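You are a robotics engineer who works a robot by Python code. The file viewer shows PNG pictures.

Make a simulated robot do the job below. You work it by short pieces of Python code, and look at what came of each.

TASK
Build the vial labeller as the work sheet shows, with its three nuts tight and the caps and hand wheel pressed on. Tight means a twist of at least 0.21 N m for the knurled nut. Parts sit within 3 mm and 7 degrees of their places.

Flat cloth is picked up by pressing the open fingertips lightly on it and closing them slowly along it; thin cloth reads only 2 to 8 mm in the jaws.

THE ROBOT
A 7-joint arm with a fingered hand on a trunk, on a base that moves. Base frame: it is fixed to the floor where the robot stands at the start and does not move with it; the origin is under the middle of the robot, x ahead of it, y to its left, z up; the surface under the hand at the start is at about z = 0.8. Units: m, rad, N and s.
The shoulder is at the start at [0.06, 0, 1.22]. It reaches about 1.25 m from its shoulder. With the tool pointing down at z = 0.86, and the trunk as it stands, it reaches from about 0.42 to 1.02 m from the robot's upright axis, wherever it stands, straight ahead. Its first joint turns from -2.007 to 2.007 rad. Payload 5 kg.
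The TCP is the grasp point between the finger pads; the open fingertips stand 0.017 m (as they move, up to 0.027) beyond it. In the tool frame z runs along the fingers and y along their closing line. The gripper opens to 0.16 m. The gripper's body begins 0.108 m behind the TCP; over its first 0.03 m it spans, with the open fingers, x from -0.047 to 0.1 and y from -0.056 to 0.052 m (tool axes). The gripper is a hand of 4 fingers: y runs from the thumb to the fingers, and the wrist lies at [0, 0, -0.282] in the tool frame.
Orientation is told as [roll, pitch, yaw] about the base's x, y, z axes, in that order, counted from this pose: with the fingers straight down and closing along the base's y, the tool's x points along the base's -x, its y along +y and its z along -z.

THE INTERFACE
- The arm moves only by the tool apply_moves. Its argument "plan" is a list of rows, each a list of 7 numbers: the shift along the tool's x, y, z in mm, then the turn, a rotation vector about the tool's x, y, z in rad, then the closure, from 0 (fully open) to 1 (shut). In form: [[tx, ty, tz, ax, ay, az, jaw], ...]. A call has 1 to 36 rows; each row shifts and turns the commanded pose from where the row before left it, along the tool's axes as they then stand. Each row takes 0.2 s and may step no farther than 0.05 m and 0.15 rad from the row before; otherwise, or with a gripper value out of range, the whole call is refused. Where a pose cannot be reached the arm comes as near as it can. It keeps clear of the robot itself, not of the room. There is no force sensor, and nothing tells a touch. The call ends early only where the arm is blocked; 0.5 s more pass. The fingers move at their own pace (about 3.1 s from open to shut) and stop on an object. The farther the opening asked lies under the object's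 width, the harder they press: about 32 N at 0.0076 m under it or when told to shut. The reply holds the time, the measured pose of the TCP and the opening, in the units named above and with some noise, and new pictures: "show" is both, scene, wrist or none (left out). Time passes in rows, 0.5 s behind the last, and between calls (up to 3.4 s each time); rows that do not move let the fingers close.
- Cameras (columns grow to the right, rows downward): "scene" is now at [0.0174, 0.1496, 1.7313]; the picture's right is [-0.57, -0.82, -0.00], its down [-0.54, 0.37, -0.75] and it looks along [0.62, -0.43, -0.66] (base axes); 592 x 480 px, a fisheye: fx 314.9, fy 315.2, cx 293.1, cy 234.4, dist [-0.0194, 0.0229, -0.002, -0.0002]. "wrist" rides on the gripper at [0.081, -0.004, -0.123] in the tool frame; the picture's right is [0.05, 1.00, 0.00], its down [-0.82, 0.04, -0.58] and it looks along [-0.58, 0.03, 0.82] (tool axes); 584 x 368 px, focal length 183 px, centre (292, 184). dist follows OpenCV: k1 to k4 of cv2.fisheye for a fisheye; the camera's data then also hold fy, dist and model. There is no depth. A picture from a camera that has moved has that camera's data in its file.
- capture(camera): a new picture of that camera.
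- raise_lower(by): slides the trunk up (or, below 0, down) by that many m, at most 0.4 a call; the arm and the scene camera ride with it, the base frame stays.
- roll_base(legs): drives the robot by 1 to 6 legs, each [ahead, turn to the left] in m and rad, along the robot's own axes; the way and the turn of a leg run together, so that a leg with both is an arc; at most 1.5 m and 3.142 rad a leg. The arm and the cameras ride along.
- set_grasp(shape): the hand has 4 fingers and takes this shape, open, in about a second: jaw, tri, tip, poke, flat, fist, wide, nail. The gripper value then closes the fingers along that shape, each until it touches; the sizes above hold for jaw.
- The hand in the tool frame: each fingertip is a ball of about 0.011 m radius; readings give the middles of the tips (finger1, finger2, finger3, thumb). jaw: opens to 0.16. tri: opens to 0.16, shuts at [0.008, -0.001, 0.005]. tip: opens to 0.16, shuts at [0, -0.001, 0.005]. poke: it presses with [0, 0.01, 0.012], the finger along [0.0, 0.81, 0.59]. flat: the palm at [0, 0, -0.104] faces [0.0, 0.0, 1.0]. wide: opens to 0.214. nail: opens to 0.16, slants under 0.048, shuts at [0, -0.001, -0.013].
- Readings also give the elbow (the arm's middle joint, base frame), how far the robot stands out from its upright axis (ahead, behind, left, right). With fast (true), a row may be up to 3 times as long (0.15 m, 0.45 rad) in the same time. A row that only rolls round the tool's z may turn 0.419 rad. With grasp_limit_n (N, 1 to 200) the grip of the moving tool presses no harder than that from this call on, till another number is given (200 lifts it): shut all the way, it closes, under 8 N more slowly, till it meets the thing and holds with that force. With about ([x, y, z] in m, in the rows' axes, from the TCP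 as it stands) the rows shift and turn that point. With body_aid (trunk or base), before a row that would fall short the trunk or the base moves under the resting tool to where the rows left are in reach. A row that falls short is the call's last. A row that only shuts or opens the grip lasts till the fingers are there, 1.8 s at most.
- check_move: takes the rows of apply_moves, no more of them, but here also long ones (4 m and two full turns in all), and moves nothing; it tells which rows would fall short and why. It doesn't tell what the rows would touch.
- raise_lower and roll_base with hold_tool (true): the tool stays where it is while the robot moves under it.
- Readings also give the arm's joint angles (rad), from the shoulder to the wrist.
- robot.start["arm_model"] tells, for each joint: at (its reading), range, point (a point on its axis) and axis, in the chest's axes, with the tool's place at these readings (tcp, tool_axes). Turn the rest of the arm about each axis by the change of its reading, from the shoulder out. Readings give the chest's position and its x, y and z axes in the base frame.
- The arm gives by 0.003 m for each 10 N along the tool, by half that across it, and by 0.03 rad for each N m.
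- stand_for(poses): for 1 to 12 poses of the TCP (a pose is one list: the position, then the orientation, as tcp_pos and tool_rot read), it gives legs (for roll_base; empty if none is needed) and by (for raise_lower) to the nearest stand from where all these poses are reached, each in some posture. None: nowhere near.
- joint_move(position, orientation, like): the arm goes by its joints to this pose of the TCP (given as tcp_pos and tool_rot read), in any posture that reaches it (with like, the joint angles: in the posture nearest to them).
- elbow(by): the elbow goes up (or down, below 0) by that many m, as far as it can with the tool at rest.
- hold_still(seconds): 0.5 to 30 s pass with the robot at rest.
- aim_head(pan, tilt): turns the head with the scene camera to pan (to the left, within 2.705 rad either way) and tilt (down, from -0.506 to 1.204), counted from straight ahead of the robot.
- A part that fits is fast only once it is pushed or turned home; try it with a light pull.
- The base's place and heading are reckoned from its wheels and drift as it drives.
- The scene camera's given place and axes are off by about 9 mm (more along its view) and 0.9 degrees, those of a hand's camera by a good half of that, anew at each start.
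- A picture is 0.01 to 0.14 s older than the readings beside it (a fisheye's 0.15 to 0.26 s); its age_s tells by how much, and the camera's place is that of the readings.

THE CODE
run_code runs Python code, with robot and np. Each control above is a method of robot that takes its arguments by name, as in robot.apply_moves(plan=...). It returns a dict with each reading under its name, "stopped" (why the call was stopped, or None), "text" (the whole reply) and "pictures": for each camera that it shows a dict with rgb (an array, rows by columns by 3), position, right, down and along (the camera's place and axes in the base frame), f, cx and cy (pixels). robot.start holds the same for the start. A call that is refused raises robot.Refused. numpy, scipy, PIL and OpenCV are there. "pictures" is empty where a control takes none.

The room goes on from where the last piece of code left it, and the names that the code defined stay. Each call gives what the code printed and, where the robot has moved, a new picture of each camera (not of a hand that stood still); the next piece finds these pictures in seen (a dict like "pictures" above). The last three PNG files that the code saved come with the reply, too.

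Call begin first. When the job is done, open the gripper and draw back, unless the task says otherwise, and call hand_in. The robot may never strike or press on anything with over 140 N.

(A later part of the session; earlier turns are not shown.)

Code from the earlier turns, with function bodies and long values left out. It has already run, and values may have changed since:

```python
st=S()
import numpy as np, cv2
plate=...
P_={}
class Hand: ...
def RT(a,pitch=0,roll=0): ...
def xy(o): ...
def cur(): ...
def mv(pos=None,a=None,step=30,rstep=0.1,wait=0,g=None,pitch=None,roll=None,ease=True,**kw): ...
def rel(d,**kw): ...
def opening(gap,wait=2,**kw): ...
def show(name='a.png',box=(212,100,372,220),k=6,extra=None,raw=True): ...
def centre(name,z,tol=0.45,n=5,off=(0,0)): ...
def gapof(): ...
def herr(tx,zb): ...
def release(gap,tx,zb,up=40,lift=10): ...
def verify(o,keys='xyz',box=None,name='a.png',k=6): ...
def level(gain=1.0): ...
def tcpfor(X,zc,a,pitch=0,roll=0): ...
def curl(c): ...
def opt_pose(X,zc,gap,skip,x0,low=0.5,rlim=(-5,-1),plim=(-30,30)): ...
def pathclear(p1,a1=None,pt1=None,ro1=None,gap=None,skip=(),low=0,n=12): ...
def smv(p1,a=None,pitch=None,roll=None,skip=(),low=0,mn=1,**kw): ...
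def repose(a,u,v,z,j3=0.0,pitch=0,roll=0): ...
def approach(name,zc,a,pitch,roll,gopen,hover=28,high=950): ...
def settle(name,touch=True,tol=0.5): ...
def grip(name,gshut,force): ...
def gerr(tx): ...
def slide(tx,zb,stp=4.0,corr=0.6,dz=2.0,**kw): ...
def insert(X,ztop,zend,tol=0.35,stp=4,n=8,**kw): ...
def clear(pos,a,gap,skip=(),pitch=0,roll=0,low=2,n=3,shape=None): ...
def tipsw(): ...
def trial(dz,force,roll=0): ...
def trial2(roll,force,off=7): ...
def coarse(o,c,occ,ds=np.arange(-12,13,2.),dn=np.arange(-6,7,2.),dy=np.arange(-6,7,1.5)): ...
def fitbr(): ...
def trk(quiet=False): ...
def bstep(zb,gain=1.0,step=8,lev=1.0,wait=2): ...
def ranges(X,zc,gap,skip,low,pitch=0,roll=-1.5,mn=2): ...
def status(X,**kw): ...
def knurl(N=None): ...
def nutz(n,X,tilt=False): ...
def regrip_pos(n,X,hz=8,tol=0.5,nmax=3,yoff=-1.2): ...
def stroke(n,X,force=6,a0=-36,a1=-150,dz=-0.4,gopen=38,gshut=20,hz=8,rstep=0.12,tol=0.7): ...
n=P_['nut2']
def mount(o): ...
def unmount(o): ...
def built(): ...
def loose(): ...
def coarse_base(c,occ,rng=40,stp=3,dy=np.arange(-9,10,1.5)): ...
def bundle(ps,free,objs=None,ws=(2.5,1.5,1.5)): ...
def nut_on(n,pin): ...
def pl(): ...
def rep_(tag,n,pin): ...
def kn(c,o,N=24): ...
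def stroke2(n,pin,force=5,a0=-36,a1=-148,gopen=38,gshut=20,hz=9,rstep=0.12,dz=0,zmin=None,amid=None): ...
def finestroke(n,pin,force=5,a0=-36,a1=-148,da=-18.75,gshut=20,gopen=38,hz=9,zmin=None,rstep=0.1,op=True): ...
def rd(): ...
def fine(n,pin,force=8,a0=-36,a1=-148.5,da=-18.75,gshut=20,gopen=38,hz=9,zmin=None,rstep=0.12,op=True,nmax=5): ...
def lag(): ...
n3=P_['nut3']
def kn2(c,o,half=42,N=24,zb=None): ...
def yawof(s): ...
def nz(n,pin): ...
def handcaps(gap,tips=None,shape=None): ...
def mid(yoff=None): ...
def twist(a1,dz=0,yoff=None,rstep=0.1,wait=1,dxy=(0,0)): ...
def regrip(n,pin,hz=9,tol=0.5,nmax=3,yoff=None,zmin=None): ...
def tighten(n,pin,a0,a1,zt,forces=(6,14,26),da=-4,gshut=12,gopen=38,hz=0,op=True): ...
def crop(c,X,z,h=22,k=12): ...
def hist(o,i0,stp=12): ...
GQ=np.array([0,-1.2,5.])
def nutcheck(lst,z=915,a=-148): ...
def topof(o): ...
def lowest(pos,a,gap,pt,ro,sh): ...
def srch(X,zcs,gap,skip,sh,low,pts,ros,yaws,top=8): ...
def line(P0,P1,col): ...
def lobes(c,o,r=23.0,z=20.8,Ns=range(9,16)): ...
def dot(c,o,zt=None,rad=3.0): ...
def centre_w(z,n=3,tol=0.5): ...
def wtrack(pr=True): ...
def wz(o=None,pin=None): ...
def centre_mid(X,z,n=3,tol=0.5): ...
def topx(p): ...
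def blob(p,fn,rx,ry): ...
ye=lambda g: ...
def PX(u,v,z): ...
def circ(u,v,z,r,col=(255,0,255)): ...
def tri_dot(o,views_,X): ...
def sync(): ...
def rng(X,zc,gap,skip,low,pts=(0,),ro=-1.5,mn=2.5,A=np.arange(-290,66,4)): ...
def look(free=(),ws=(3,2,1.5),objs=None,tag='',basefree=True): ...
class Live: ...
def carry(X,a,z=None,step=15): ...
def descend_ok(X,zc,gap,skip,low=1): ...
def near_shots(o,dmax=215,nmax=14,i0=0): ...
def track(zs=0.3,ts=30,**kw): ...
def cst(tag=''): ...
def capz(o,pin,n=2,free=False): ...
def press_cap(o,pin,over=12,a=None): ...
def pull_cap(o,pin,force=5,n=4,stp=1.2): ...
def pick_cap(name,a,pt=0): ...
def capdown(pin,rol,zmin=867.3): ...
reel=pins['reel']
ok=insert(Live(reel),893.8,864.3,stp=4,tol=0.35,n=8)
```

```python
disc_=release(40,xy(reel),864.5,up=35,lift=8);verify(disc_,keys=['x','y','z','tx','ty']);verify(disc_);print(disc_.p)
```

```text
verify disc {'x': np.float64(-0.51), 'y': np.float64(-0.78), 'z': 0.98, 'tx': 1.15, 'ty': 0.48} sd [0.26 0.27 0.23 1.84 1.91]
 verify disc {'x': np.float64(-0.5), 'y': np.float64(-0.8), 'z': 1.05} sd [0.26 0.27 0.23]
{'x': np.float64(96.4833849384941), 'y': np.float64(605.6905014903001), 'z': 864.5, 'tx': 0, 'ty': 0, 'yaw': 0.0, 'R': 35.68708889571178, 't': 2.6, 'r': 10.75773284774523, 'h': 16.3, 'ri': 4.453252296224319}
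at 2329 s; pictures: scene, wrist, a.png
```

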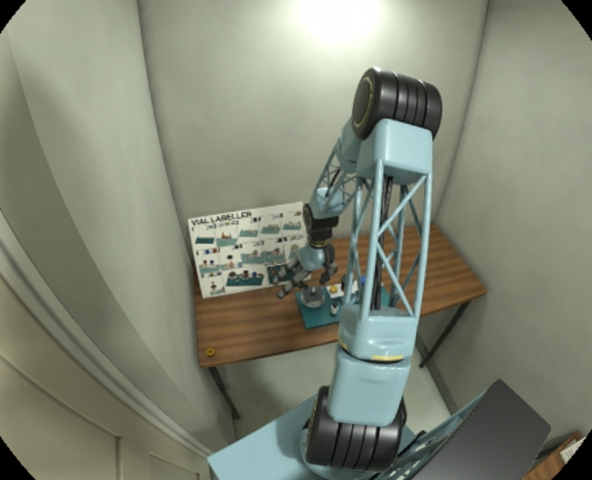

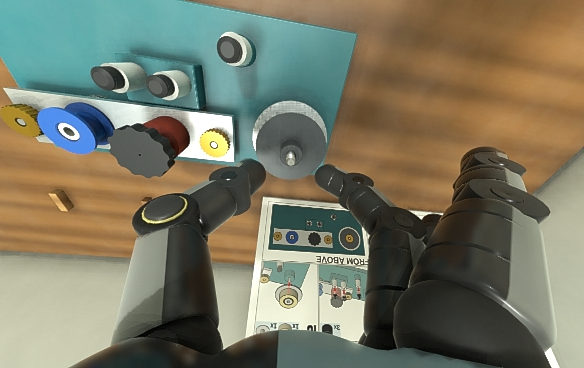

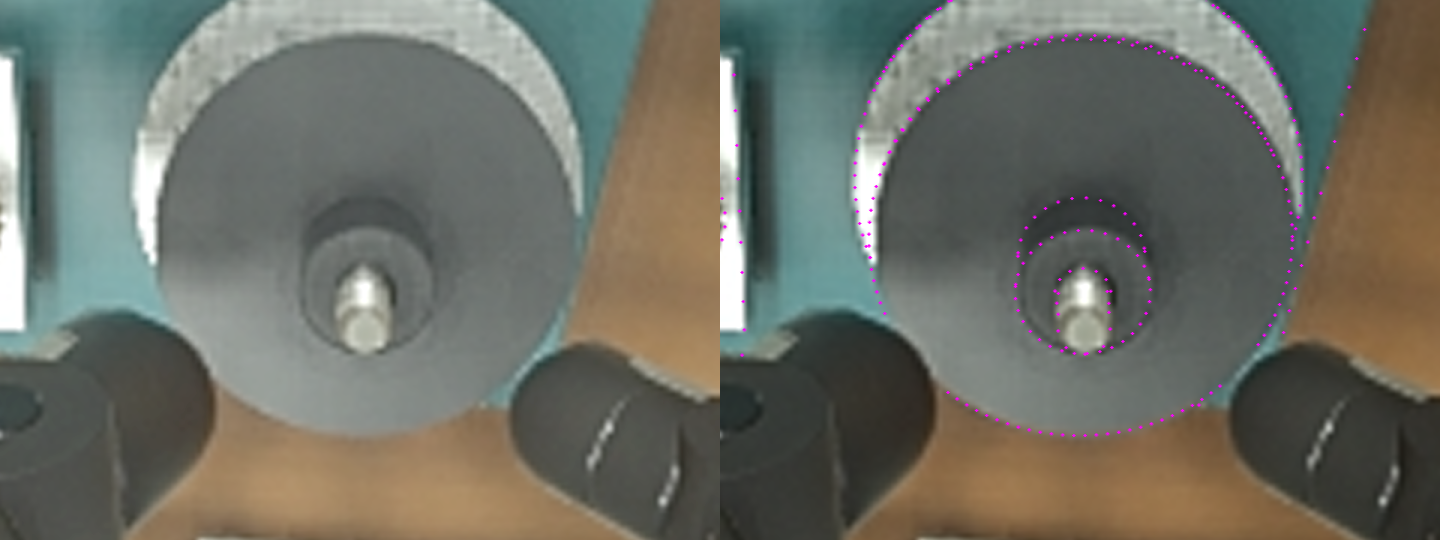

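```python
disc_.p['z']=865.3;mount(disc_);sync()
n1=P_['nut1'];print(n1.p, n.p, n3.p)
for gap,low in((40,0),(30,1)):
    print(gap,low);rng(xy(n1),813.6,gap,['nut1'],low,pts=(0,-4,-8,-12),A=np.arange(40,130,2))
```

```text
{'x': -285.65295024750293, 'y': 481.2574748405226, 'z': 801.6, 'tx': 0.0, 'ty': 0.0, 'yaw': 0.0, 'r': 14.6, 'h': 14.0, 'ri': 4.082150877669487, 'b': 2.5} {'x': 140.79043507348317, 'y': 34.881724784628595, 'z': np.float64(23.379850152930317), 'tx': 0, 'ty': 0, 'yaw': np.float64(2.052825600123218), 'r': 14.57319659315466, 'h': 14.0, 'ri': 4.250953104369617, 'b': 4.533774138469125} {'x': -38.92272621984888, 'y': 34.84151775187947, 'z': np.float64(23.379850152930317), 'tx': 0, 'ty': 0, 'yaw': np.float64(4.62391288163263), 'r': 14.6, 'h': 14.0, 'ri': 4.070282994635319, 'b': 2.5}
40 0
  pitch 0 [(86, 94, 'best', 90, ('wall', 5.3))]
  pitch -4 [(86, 112, 'best', 90, ('wall', 14.2))]
  pitch -8 [(84, 128, 'best', 92, ('table', 18.4))]
  pitch -12 [(84, 128, 'best', 90, ('table', 16.1))]
30 1
  pitch 0 [(86, 94, 'best', 90, ('wall', 5.3))]
  pitch -4 [(86, 112, 'best', 88, ('table', 7.7))]
  pitch -8 [(84, 128, 'best', 86, ('table', 5.6))]
  pitch -12 [(84, 128, 'best', 84, ('table', 3.4))]
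at 2329 s; pictures: none, as the robot has not moved
```

```python
smv([*cur()[:2],945],step=15)
opening(42,wait=0)
smv([-150,520,945],60,-5,-1.5,step=25,wait=1);sync()
t=tcpfor(xy(n1),813.6,92,-5,-1.5)
smv([t[0]+40,t[1],900],92,-5,-1.5,step=20,wait=2);look([(n1,'x',2),(n1,'y',2)]);sync();print(xy(n1))
t=tcpfor(xy(n1),813.6,92,-5,-1.5)
smv(t+[0,0,28],step=10,wait=2,skip=['nut1']);centre('nut1',t[2]+28,tol=1,n=3);st.zt=t[2];show()
```

```text
[-285.4953  480.5991]
 centre err [ 0.59 -0.45 -0.68] D [-0.  -0.1  0.2 -0.1  0.1  0. ] n 128 part [-284.83  481.93]
at 2338 s; pictures: scene, wrist, a.png
```

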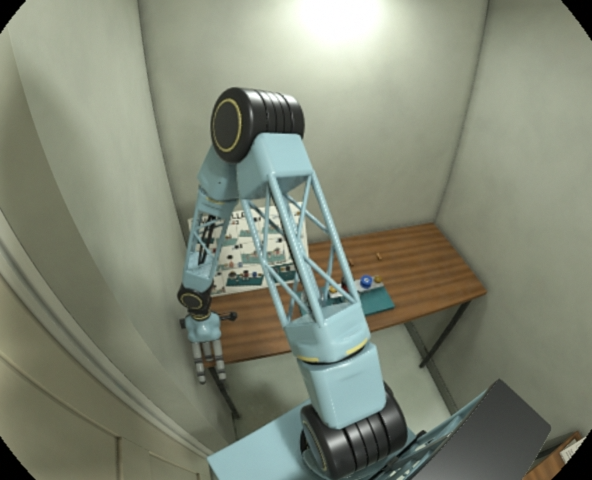

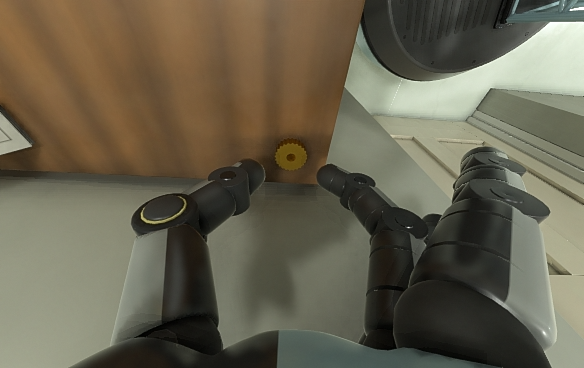

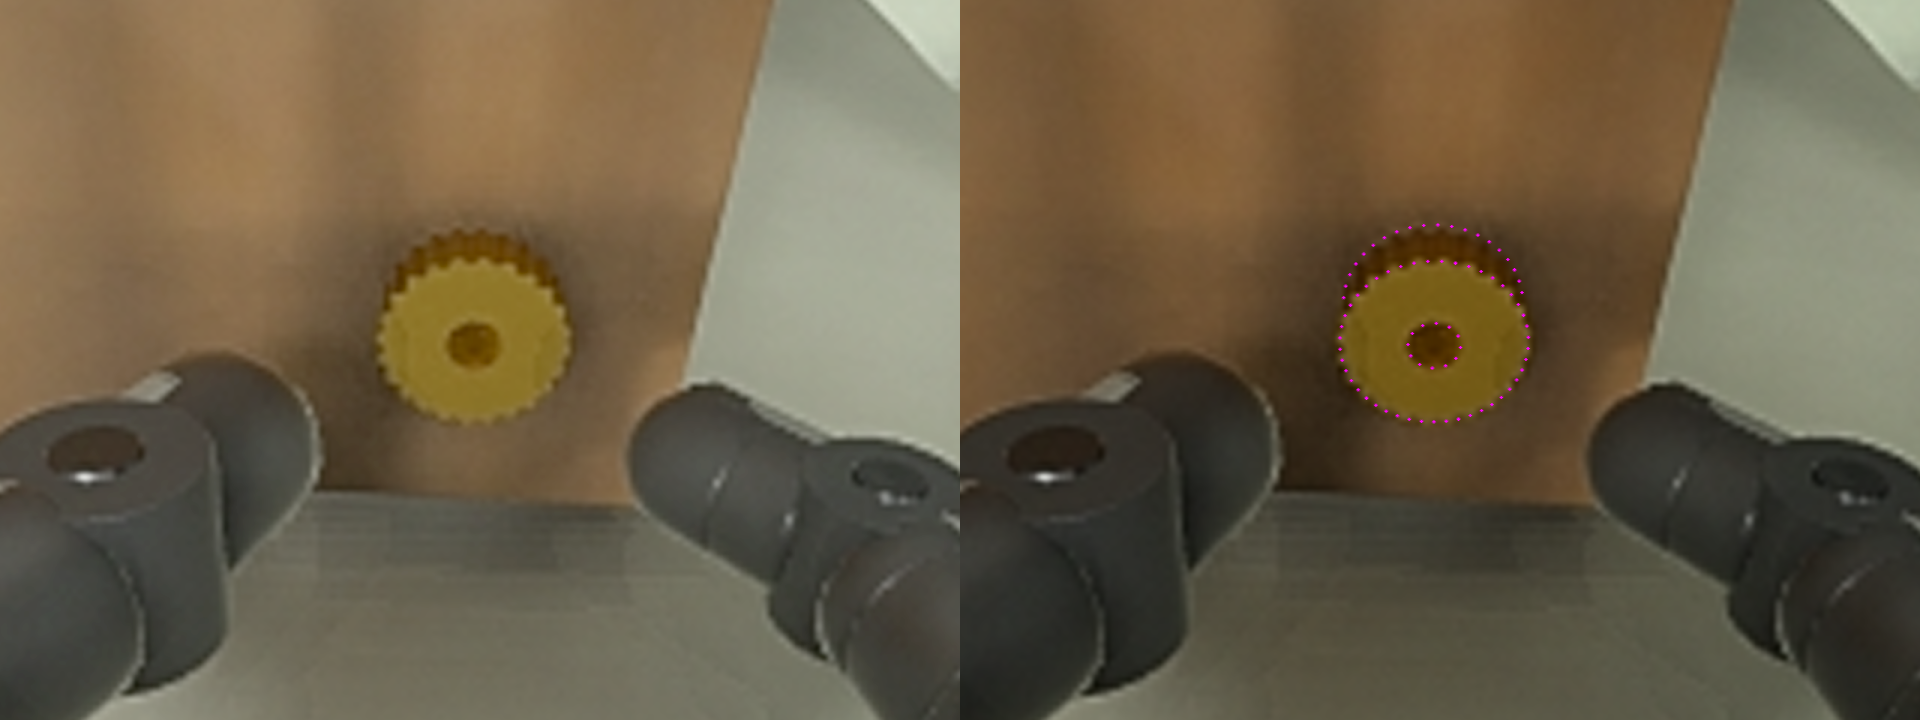

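```python
settle('nut1',True)
grip('nut1',20,5);show()
```

```text
centre err [-0.24 -1.62 -0.19] D [-0.   0.   0.1  0.   0.1 -0. ] n 138 part [-284.48  481.49]
 centre err [ 0.37  0.37 -0.06] D [ 0.1  0.   0.2  0.   0.  -0. ] n 142 part [-285.63  481.02]
 before closing: mid [-285.27  481.96  814.18] [-285.06  481.8 ] cmd-true [-0.5 -2.8 -2.3]
 gap 0.026 [[30.0, 100.0, 2.0], [0.0, 21.0, 7.0], [-30.0, 100.0, 3.0], [-0.0, -28.0, 4.0]]
 held: base [-284.72  484.34  801.6 ] tilt [1. 1.] in tool [ 0.85 -1.83 18.2 ] ax [-93.  20.] n 176 med 0.26 sd [0.07 0.06 0.05 7.38 5.6 ] gap 0.026
 held: base [-285.82  481.7   805.62] tilt [-8. -6.] in tool [ 1.17 -1.12 18.19] ax [-102.   18.] n 155 med 0.26 sd [ 0.07  0.07  0.05 10.78  6.71] gap 0.0252
at 2344 s; pictures: scene, wrist, a.png
```

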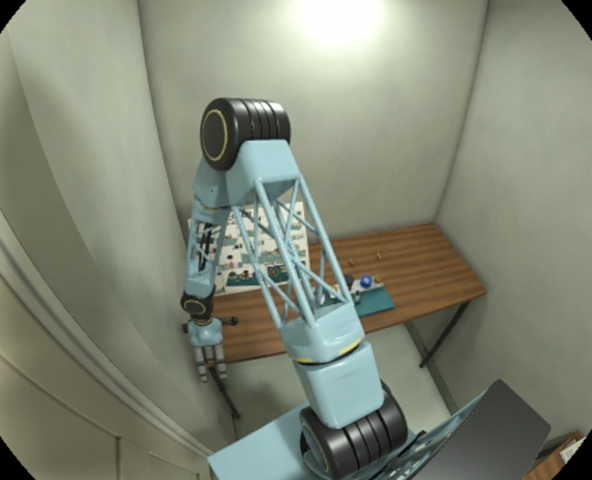

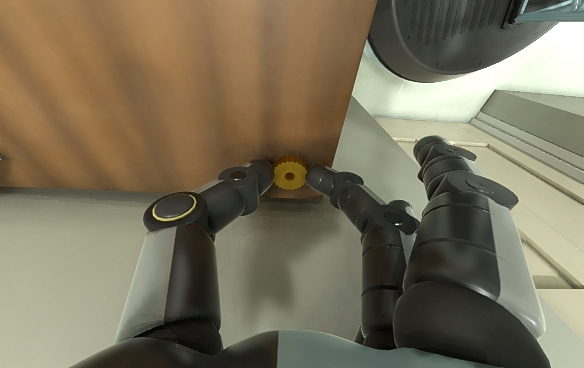

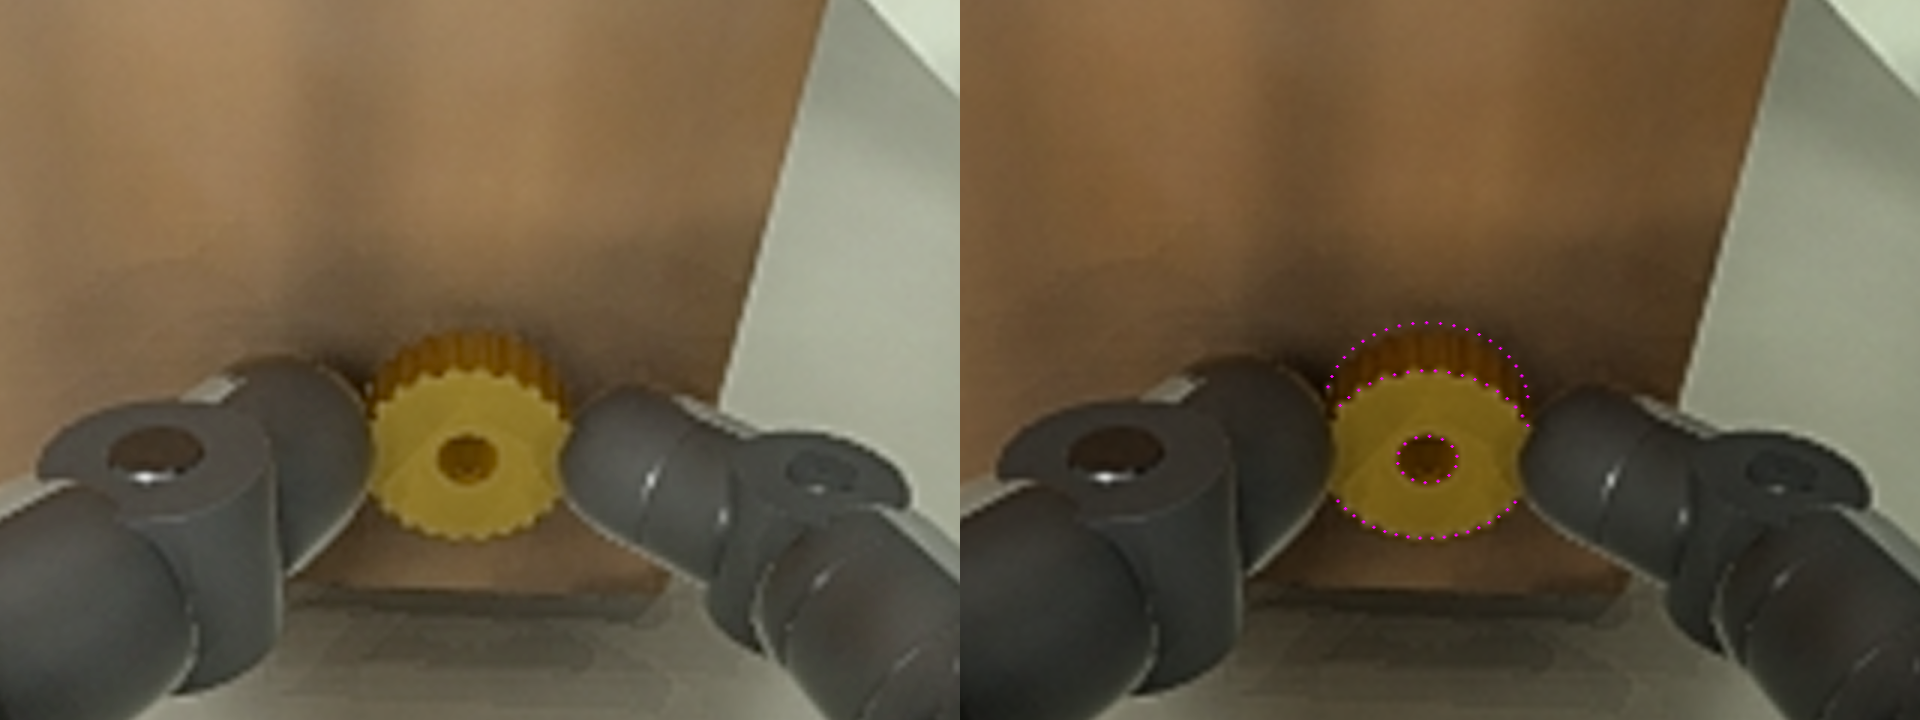

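```python
rel([0,0,8],step=4,wait=0);smv(cur()+[50,50,5],step=10,low=1,wait=4);look();track(zs=0.05)
rel([0,0,0],wait=10);look();track(zs=0.05);print((np.array(st.r['fingertips'])*1000).round(1)[[1,3]].tolist());show()
for lowv in (1,2): rng(xy(reel),881.7+12.6,36,['nut1','disc','roll','reeld','reel'],lowv,pts=(0,-5),A=np.arange(-290,100,4))
```

```text
held: base [-234.88  530.33  816.87] tilt [-17.  -6.] in tool [ 1.14 -0.93 18.2 ] ax [-101.   10.] n 152 med 0.25 sd [ 0.07  0.07  0.05 11.7   6.69] gap 0.0252
 held: base [-234.74  530.64  816.87] tilt [-16.  -6.] in tool [ 1.29 -1.24 18.18] ax [-101.   10.] n 161 med 0.29 sd [ 0.07  0.07  0.05 11.71  7.13] gap 0.0244
[[-0.1, 21.7, 6.1], [-0.2, -25.6, 3.6]]
  pitch 0 [(-290, -206, 'best', -290, ('bossR', 47.3)), (-178, -174, 'best', -174, ('wheel', 4.7)), (-146, 98, 'best', -34, ('bossR', 47.3))]
  pitch -5 [(-290, -206, 'best', -290, ('bossR', 47.3)), (-178, -170, 'best', -174, ('wheel', 6.2)), (-150, 98, 'best', -34, ('bossR', 47.3))]
  pitch 0 [(-290, -206, 'best', -290, ('bossR', 47.3)), (-178, -174, 'best', -174, ('wheel', 4.7)), (-146, 98, 'best', -34, ('bossR', 47.3))]
  pitch -5 [(-290, -206, 'best', -290, ('cap3', 47.0)), (-178, -170, 'best', -174, ('wheel', 6.2)), (-150, 98, 'best', -34, ('bossR', 47.3))]
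at 2351 s; pictures: scene, wrist, a.png
```

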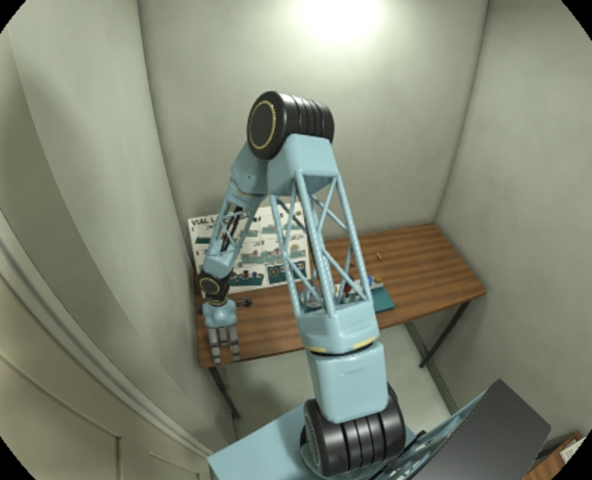

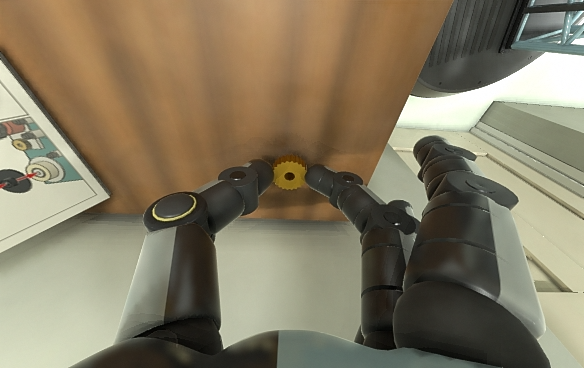

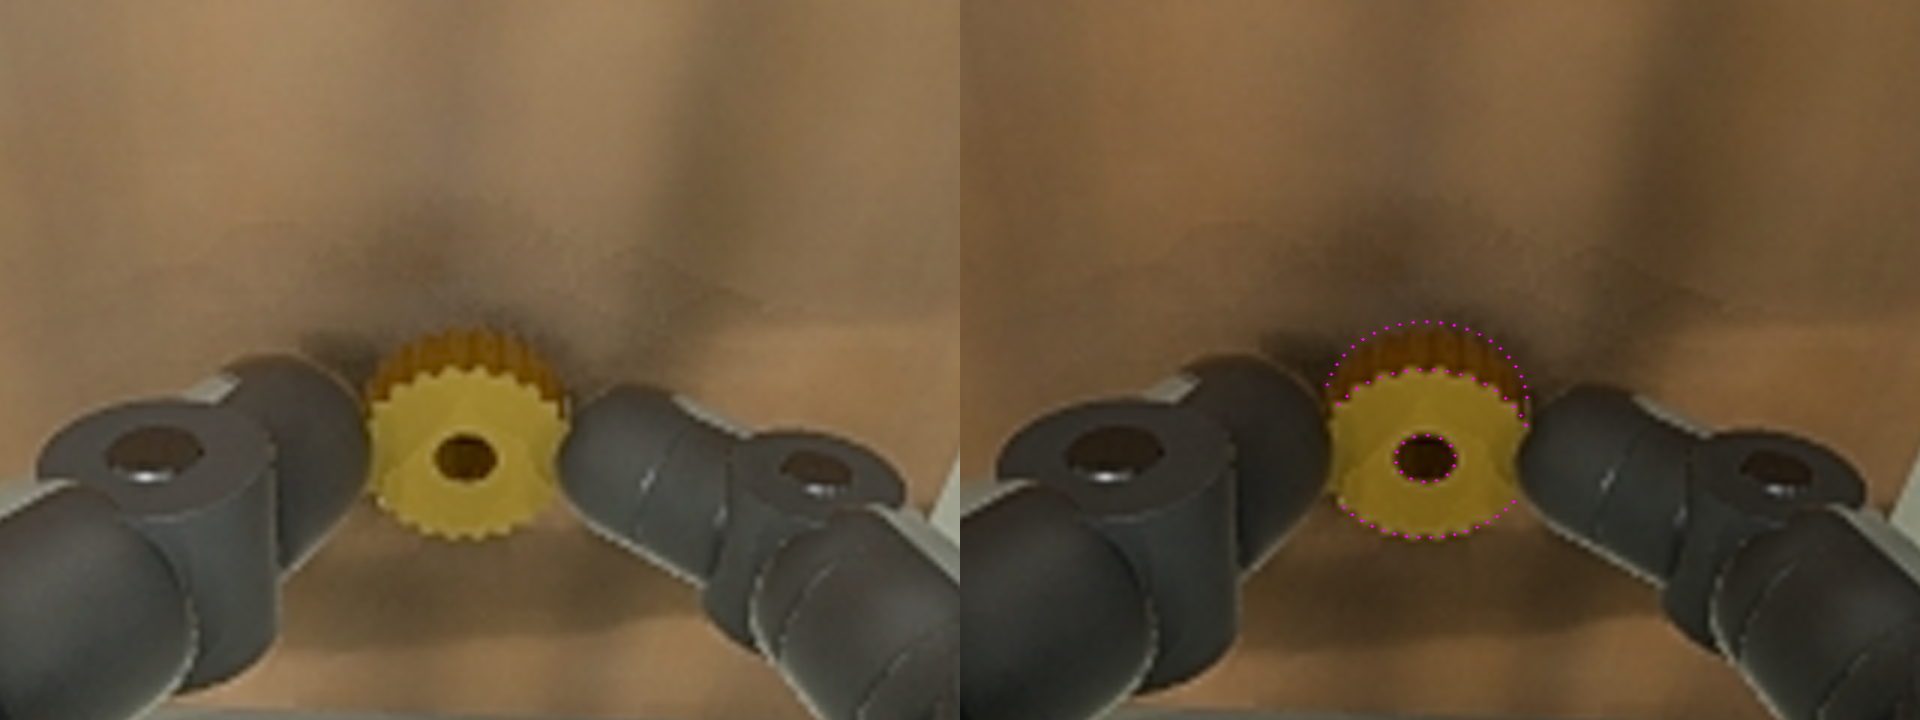

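```python
print([j['range'] for j in robot.start['arm_model']['joints']] if 'joints' in robot.start['arm_model'] else robot.start['arm_model'])
carry(xy(reel),45,step=14);sync();track(zs=0.05);print(st.pitch,st.roll);show()
```

```text
{'at': [1.54217, 0.55432, 0.56217, 1.93243, -0.41574, 0.77021, -2.31448], 'range': [[-1.95477, 1.95477], [-0.31416, 2.70526], [-2.56563, 2.56563], [0.03491, 2.56563], [-2.86234, 2.86234], [-2.00713, 2.00713], [-3.00197, 3.00197]], 'point': [[0.06, 0.0002, -0.0999], [0.06, 0.0002, 0.0001], [0.0622, -0.0786, 0.1274], [0.0914, -0.2928, 0.4054], [0.176, -0.3944, 0.3271], [0.3365, -0.5424, 0.1024], [0.3365, -0.5425, 0.0324]], 'axis': [[0.0, -0.0002, -1.0], [0.9996, 0.0286, 0.0], [0.0151, -0.5259, 0.8504], [0.8327, 0.4774, 0.2805], [0.5123, -0.4723, -0.7173], [0.677, 0.736, -0.0011], [-0.0002, -0.0013, -1.0]], 'slides': [False, False, False, False, False, False, False], 'tcp': [0.3365, -0.5427, -0.1793], 'tool_axes': [[-1.0, 0.0, 0.0002], [0.0, 1.0, -0.0013], [-0.0002, -0.0013, -1.0]]}
 held: base [ 98.   605.77 908.8 ] tilt [-14.  10.] in tool [ 1.19 -1.37 18.19] ax [-96.  11.] n 178 med 0.35 sd [0.07 0.07 0.05 9.75 9.45] gap 0.0242
[1.054, 0.677, 0.527, 2.098, -0.518, 0.468, -2.152]
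 held: base [ 98.19 605.86 908.79] tilt [-14.   8.] in tool [ 1.2  -1.38 18.2 ] ax [-96.  13.] n 176 med 0.35 sd [ 0.07  0.07  0.05 10.12  9.5 ] gap 0.0242
-5 -1.5
at 2359 s; pictures: scene, wrist, a.png
```

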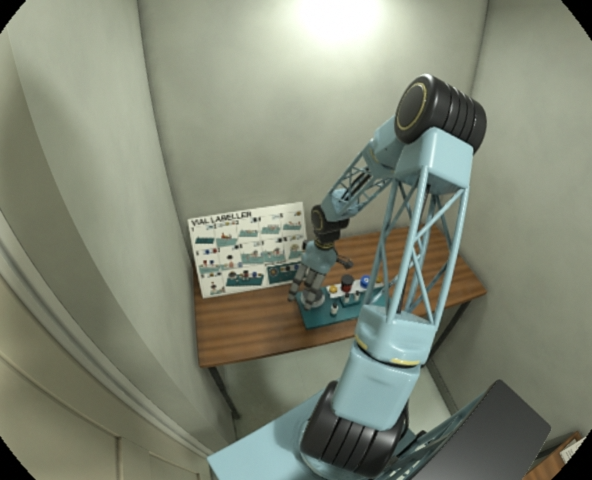

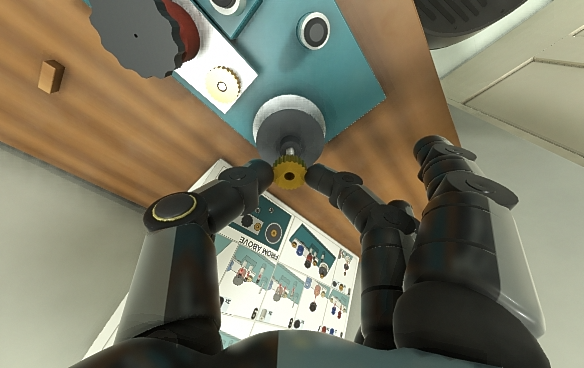

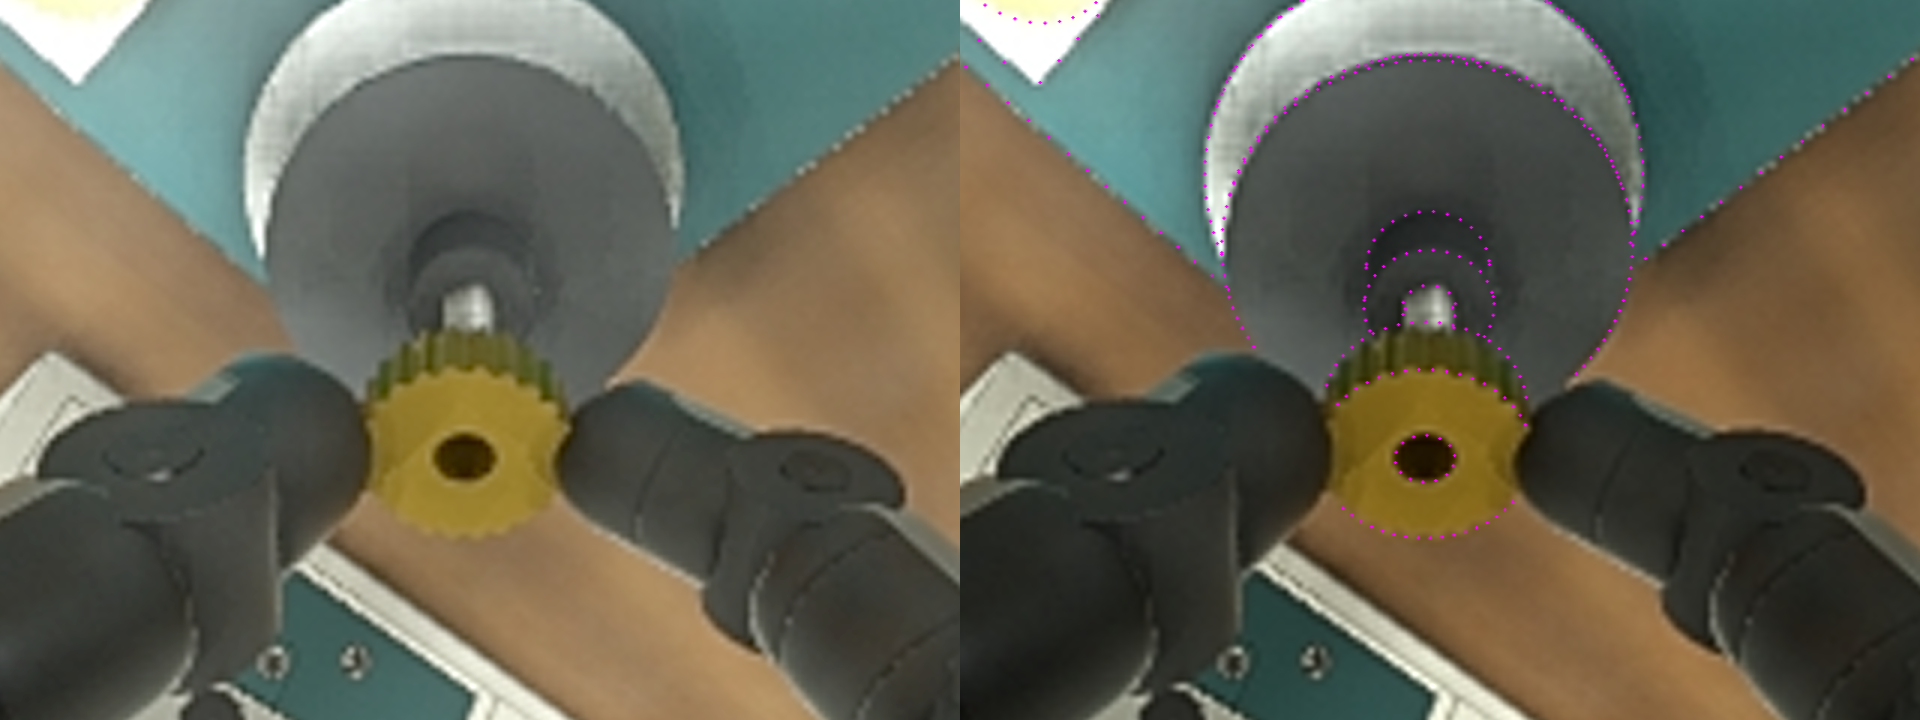

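```python
ok=insert(Live(reel),893.8,887.5,stp=2,tol=0.35,n=8);print(ok);show()
```

```text
held: base [ 98.69 605.18 897.3 ] tilt [-14.   3.] in tool [ 1.27 -1.44 18.2 ] ax [-99.  15.] n 172 med 0.31 sd [ 0.07  0.07  0.05 10.88 10.17] gap 0.0242
 align err [-1.95  0.57 -0.5 ] tilt [-13.   1.] in tool [ 1.28 -1.47 18.2 ] gap 24.2 D [ 0.1  0.1  1.2  0.6 -1.1 -0.2]
 align err [-0.55  0.39  0.26] tilt [-13.   2.] in tool [ 1.27 -1.45 18.21] gap 24.2 D [ 0.3 -0.1  1.   1.  -1.8 -0.2]
 align err [ 0.14  0.18 -0.31] tilt [-17.   0.] in tool [ 1.42 -1.41 18.2 ] gap 24.2 D [ 0.2  0.6  1.3  0.9 -1.  -0.2]
 down err [ 0.12  0.72 -2.76] tilt [-26. -16.] in tool [ 1.63 -1.55 18.18] gap 24.2 cmd-true [-0.1  1.9  0.4]
 down err [ 0.09  0.64 -1.41] tilt [-28. -16.] in tool [ 1.7  -1.48 18.18] gap 24.2 cmd-true [-0.1  1.9 -0.2]
 down err [-0.13  0.44  0.36] tilt [-48. -28.] in tool [ 2.03 -1.42 18.14] gap 24.2 cmd-true [-0.2  1.7  0.1]
 slide base err [-0.38  0.89 -1.23] grip err [-0.05  0.52] tilt [-28. -24.] gap 24.0 dz 0.3
 slide base err [-0.82  0.7  -0.53] grip err [-0.65  0.6 ] tilt [ -8. -13.] gap 24.0 dz -0.2
True
at 2365 s; pictures: scene, wrist, a.png
```

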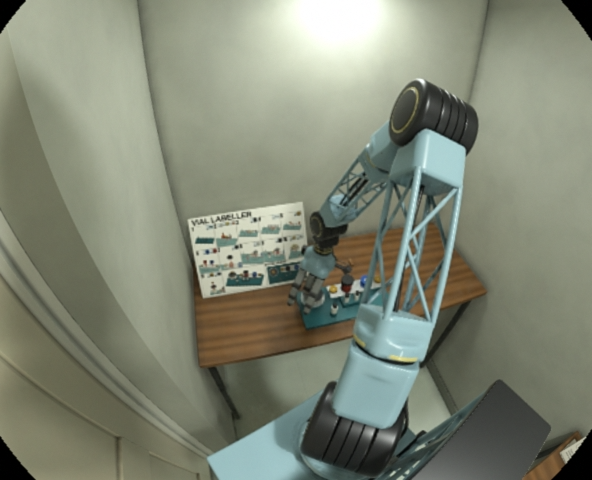

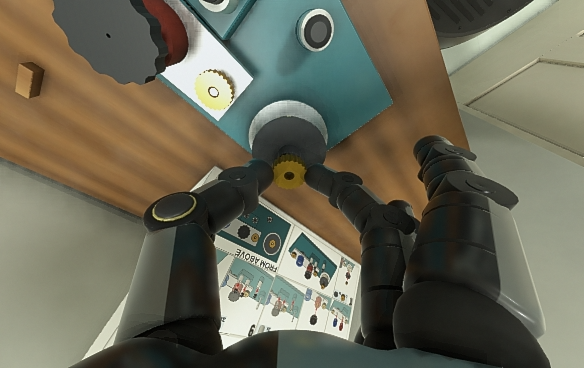

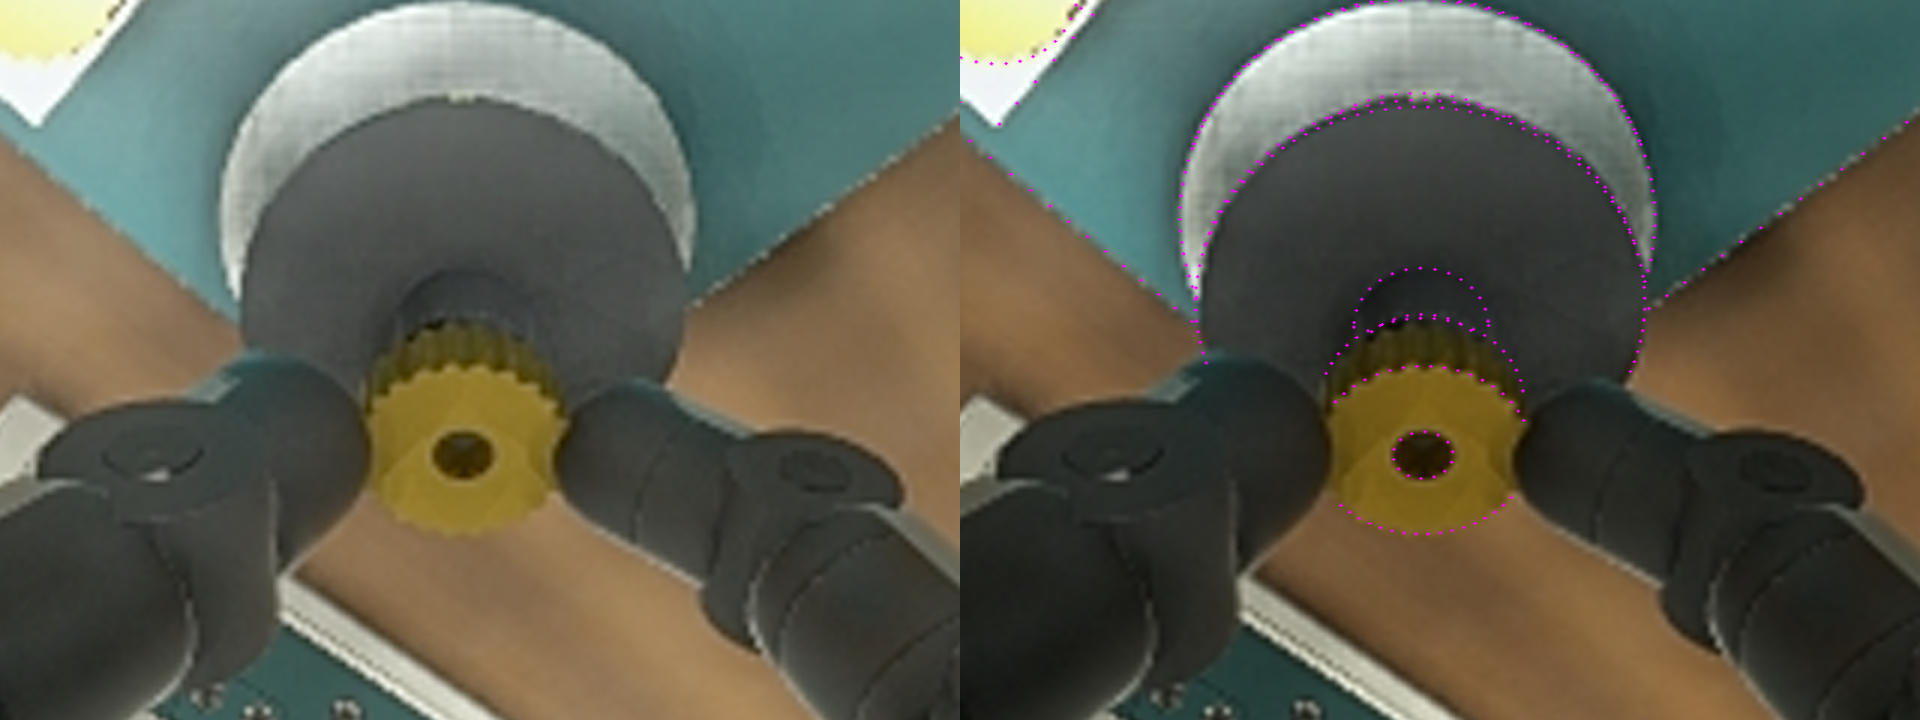

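```python
def rep(tag=''):
    look();track(quiet=True,zs=0.05);o=st.hobj
    print(tag,'yaw',round(st.yaw),'base',o.pose()[1].round(2),'err',herr(Live(reel),0)[:2].round(2),'tilt',np.round([o.p['tx'],o.p['ty']]),'in tool',st.ht.round(2),'gap',round(gapof(),1),'cmd-true',(cur()-st.t).round(1),'plate',xy(plate).round(1),round(plate.p['yaw'],1))
for i in range(3):
    ge=gerr(Live(reel));rel([*(np.clip(ge,-1,1)*0.5),-1.0],wait=2,step=3);rep()
show()
```

```text
yaw 45 base [ 97.21 605.2  887.43] err [-0.36  0.38] tilt [-2. -5.] in tool [ 1.61 -1.95 18.18] gap 23.9 cmd-true [-0.6  2.5 -0.6] plate [215.5 580.3] -4.8
 yaw 45 base [ 97.03 605.52 887.14] err [-0.2   0.05] tilt [10. -5.] in tool [ 1.43 -2.12 18.2 ] gap 23.9 cmd-true [-0.6  2.6 -1.3] plate [215.5 580.3] -4.7
 yaw 45 base [ 96.55 606.02 886.53] err [ 0.25 -0.43] tilt [19. -0.] in tool [ 0.93 -2.21 18.24] gap 24.0 cmd-true [-0.5  2.7 -1.7] plate [215.5 580.4] -4.6
at 2367 s; pictures: scene, wrist, a.png
```

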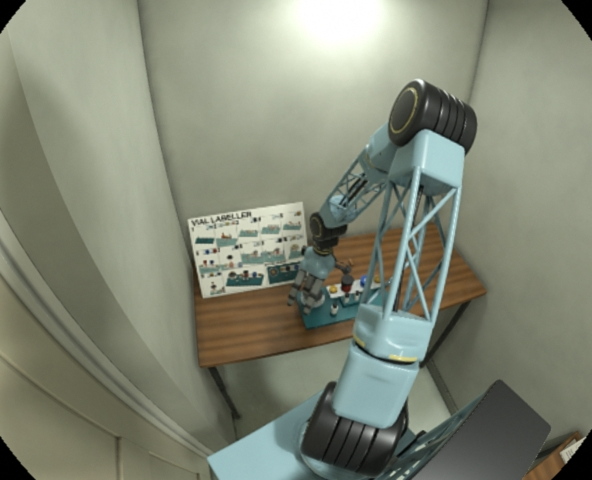

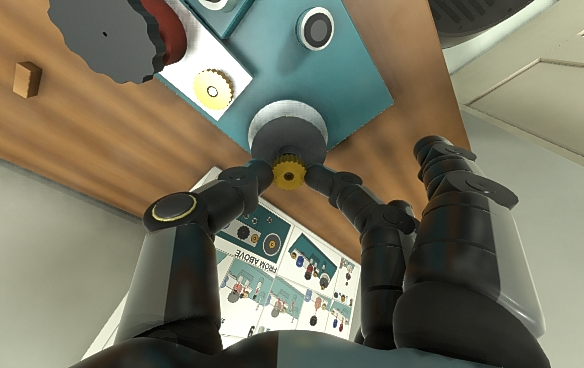

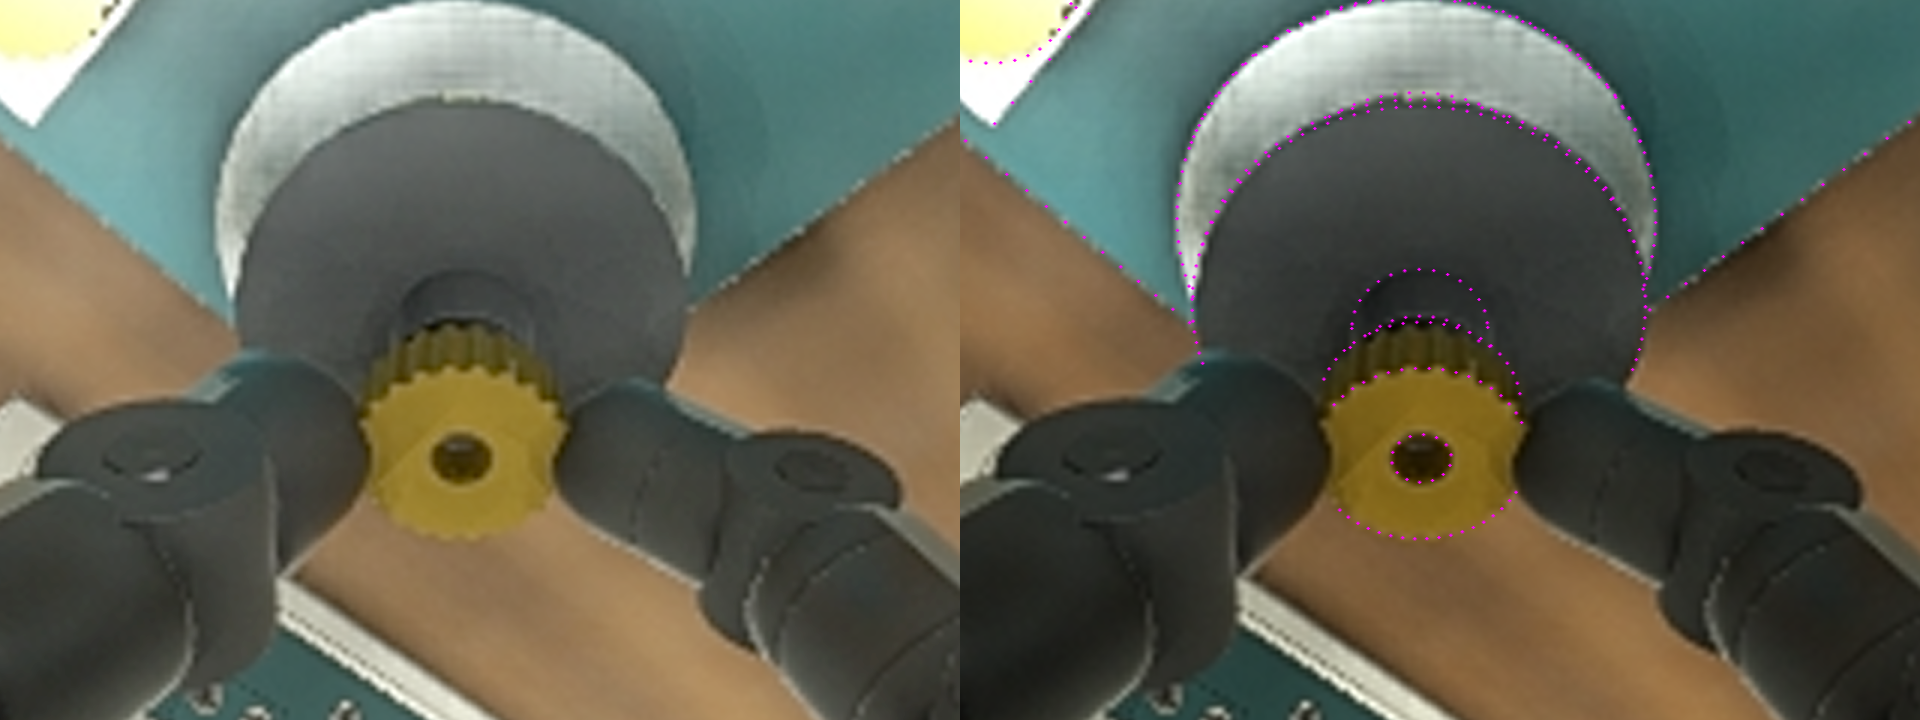

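```python
print(GQ)
p0=xy(plate).copy()
for a in range(25,-96,-20):
    ge=gerr(Live(reel));twist(a,0,yoff=-1.8,rstep=0.1,wait=1,dxy=np.clip(ge,-1,1)*0.4);rep()
    if np.linalg.norm(xy(plate)-p0)>1.5 or gapof()<22: break
show()
```

```text
[ 0.  -1.2  5. ]
 yaw 25 base [ 96.47 605.89 886.42] err [ 0.06 -0.36] tilt [12. -1.] in tool [ 0.92 -2.16 18.24] gap 24.1 cmd-true [-0.3  2.8 -1.6] plate [215.2 580.3] -4.7
 yaw 5 base [ 96.34 606.12 886.48] err [ 0.2  -0.47] tilt [21. 11.] in tool [ 0.92 -1.78 18.26] gap 23.9 cmd-true [-0.5  2.5 -1.7] plate [215.2 580.3] -5.2
 yaw -15 base [ 96.46 606.57 885.92] err [-0.04 -0.72] tilt [32. 10.] in tool [ 0.71 -1.65 18.29] gap 24.2 cmd-true [-0.6  2.2 -1.1] plate [215.1 580.5] -5.4
 yaw -35 base [ 96.69 605.99 885.97] err [-0.19 -0.23] tilt [21. -0.] in tool [ 1.07 -2.64 18.23] gap 23.9 cmd-true [ 0.   1.9 -1.2] plate [215.1 580.4] -5.7
 yaw -55 base [ 97.04 606.21 885.97] err [-0.45 -0.29] tilt [ 23. -15.] in tool [ 0.67 -2.08 18.29] gap 23.9 cmd-true [-0.6  2.3 -1.2] plate [215.2 580.5] -6.4
 yaw -75 base [ 97.33 606.08 885.65] err [-0.61 -0.31] tilt [ 18. -19.] in tool [ 0.33 -2.01 18.32] gap 25.3 cmd-true [-0.6  2.4 -0.9] plate [215.4 580.5] -5.3
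 yaw -95 base [ 97.76 605.89 885.53] err [-0.96 -0.3 ] tilt [13. -5.] in tool [ 0.33 -2.08 18.33] gap 25.3 cmd-true [-1.1  2.2 -0.7] plate [215.4 580.2] -5.7
at 2375 s; pictures: scene, wrist, a.png
```

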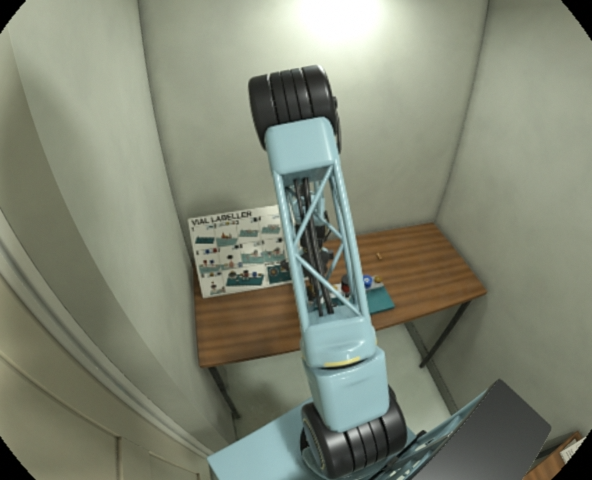

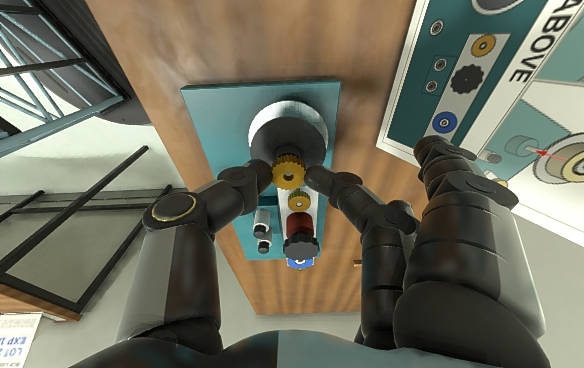

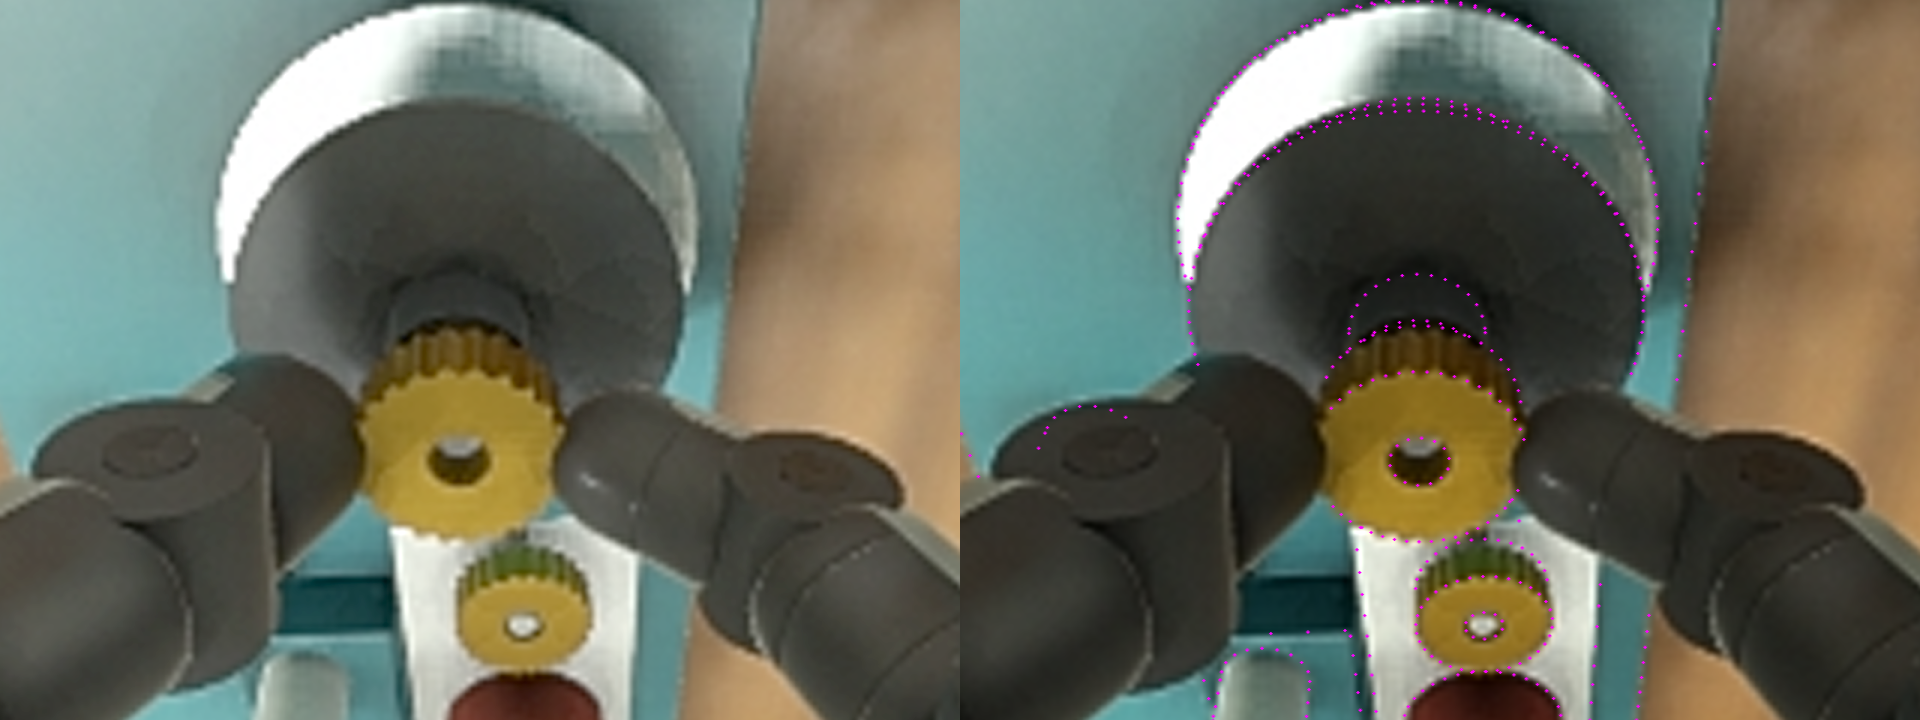

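```python
n1=release(38,xy(reel),885.6,up=2,lift=4);mount(n1);sync()
c=cur()+RT(st.yaw,st.pitch,st.roll)@GQ
mv(c-RT(st.yaw,0,0)@GQ,pitch=0,roll=0,wait=2);sync()
print(nz(n1,reel),mid())
ok,dp=fine(n1,reel,force=6,a0=50,a1=-137.5,da=-37.5,hz=9,zmin=885,nmax=3);show()
```

```text
(np.float64(886.4322458868506), np.float64(1.214343792164461), np.float64(7.576943476404271)) [ 96.9514 606.3405 901.3288]
z 886.27 885.35 e [-0.5  0.5  0.3] midz [894.5 894.2 894.2 894.3 894.4 894.4]
 dphase [-2.  -1.6 -2.  -1.4 -2.3] amp [ 8.  9. 10.  6.  9. 19.] gap [27.8 28.  28.  28.  28.  28. ]
 base [-0.4  0.3] yaw [-0. -1. -2. -1. -1.] tool lag [7.8 9.4 8.6 5.6 5.9] tips [[-0.5, 22.2, 5.1], [-0.1, -25.1, 3.9]]
at 2397 s; pictures: scene, wrist, a.png
```

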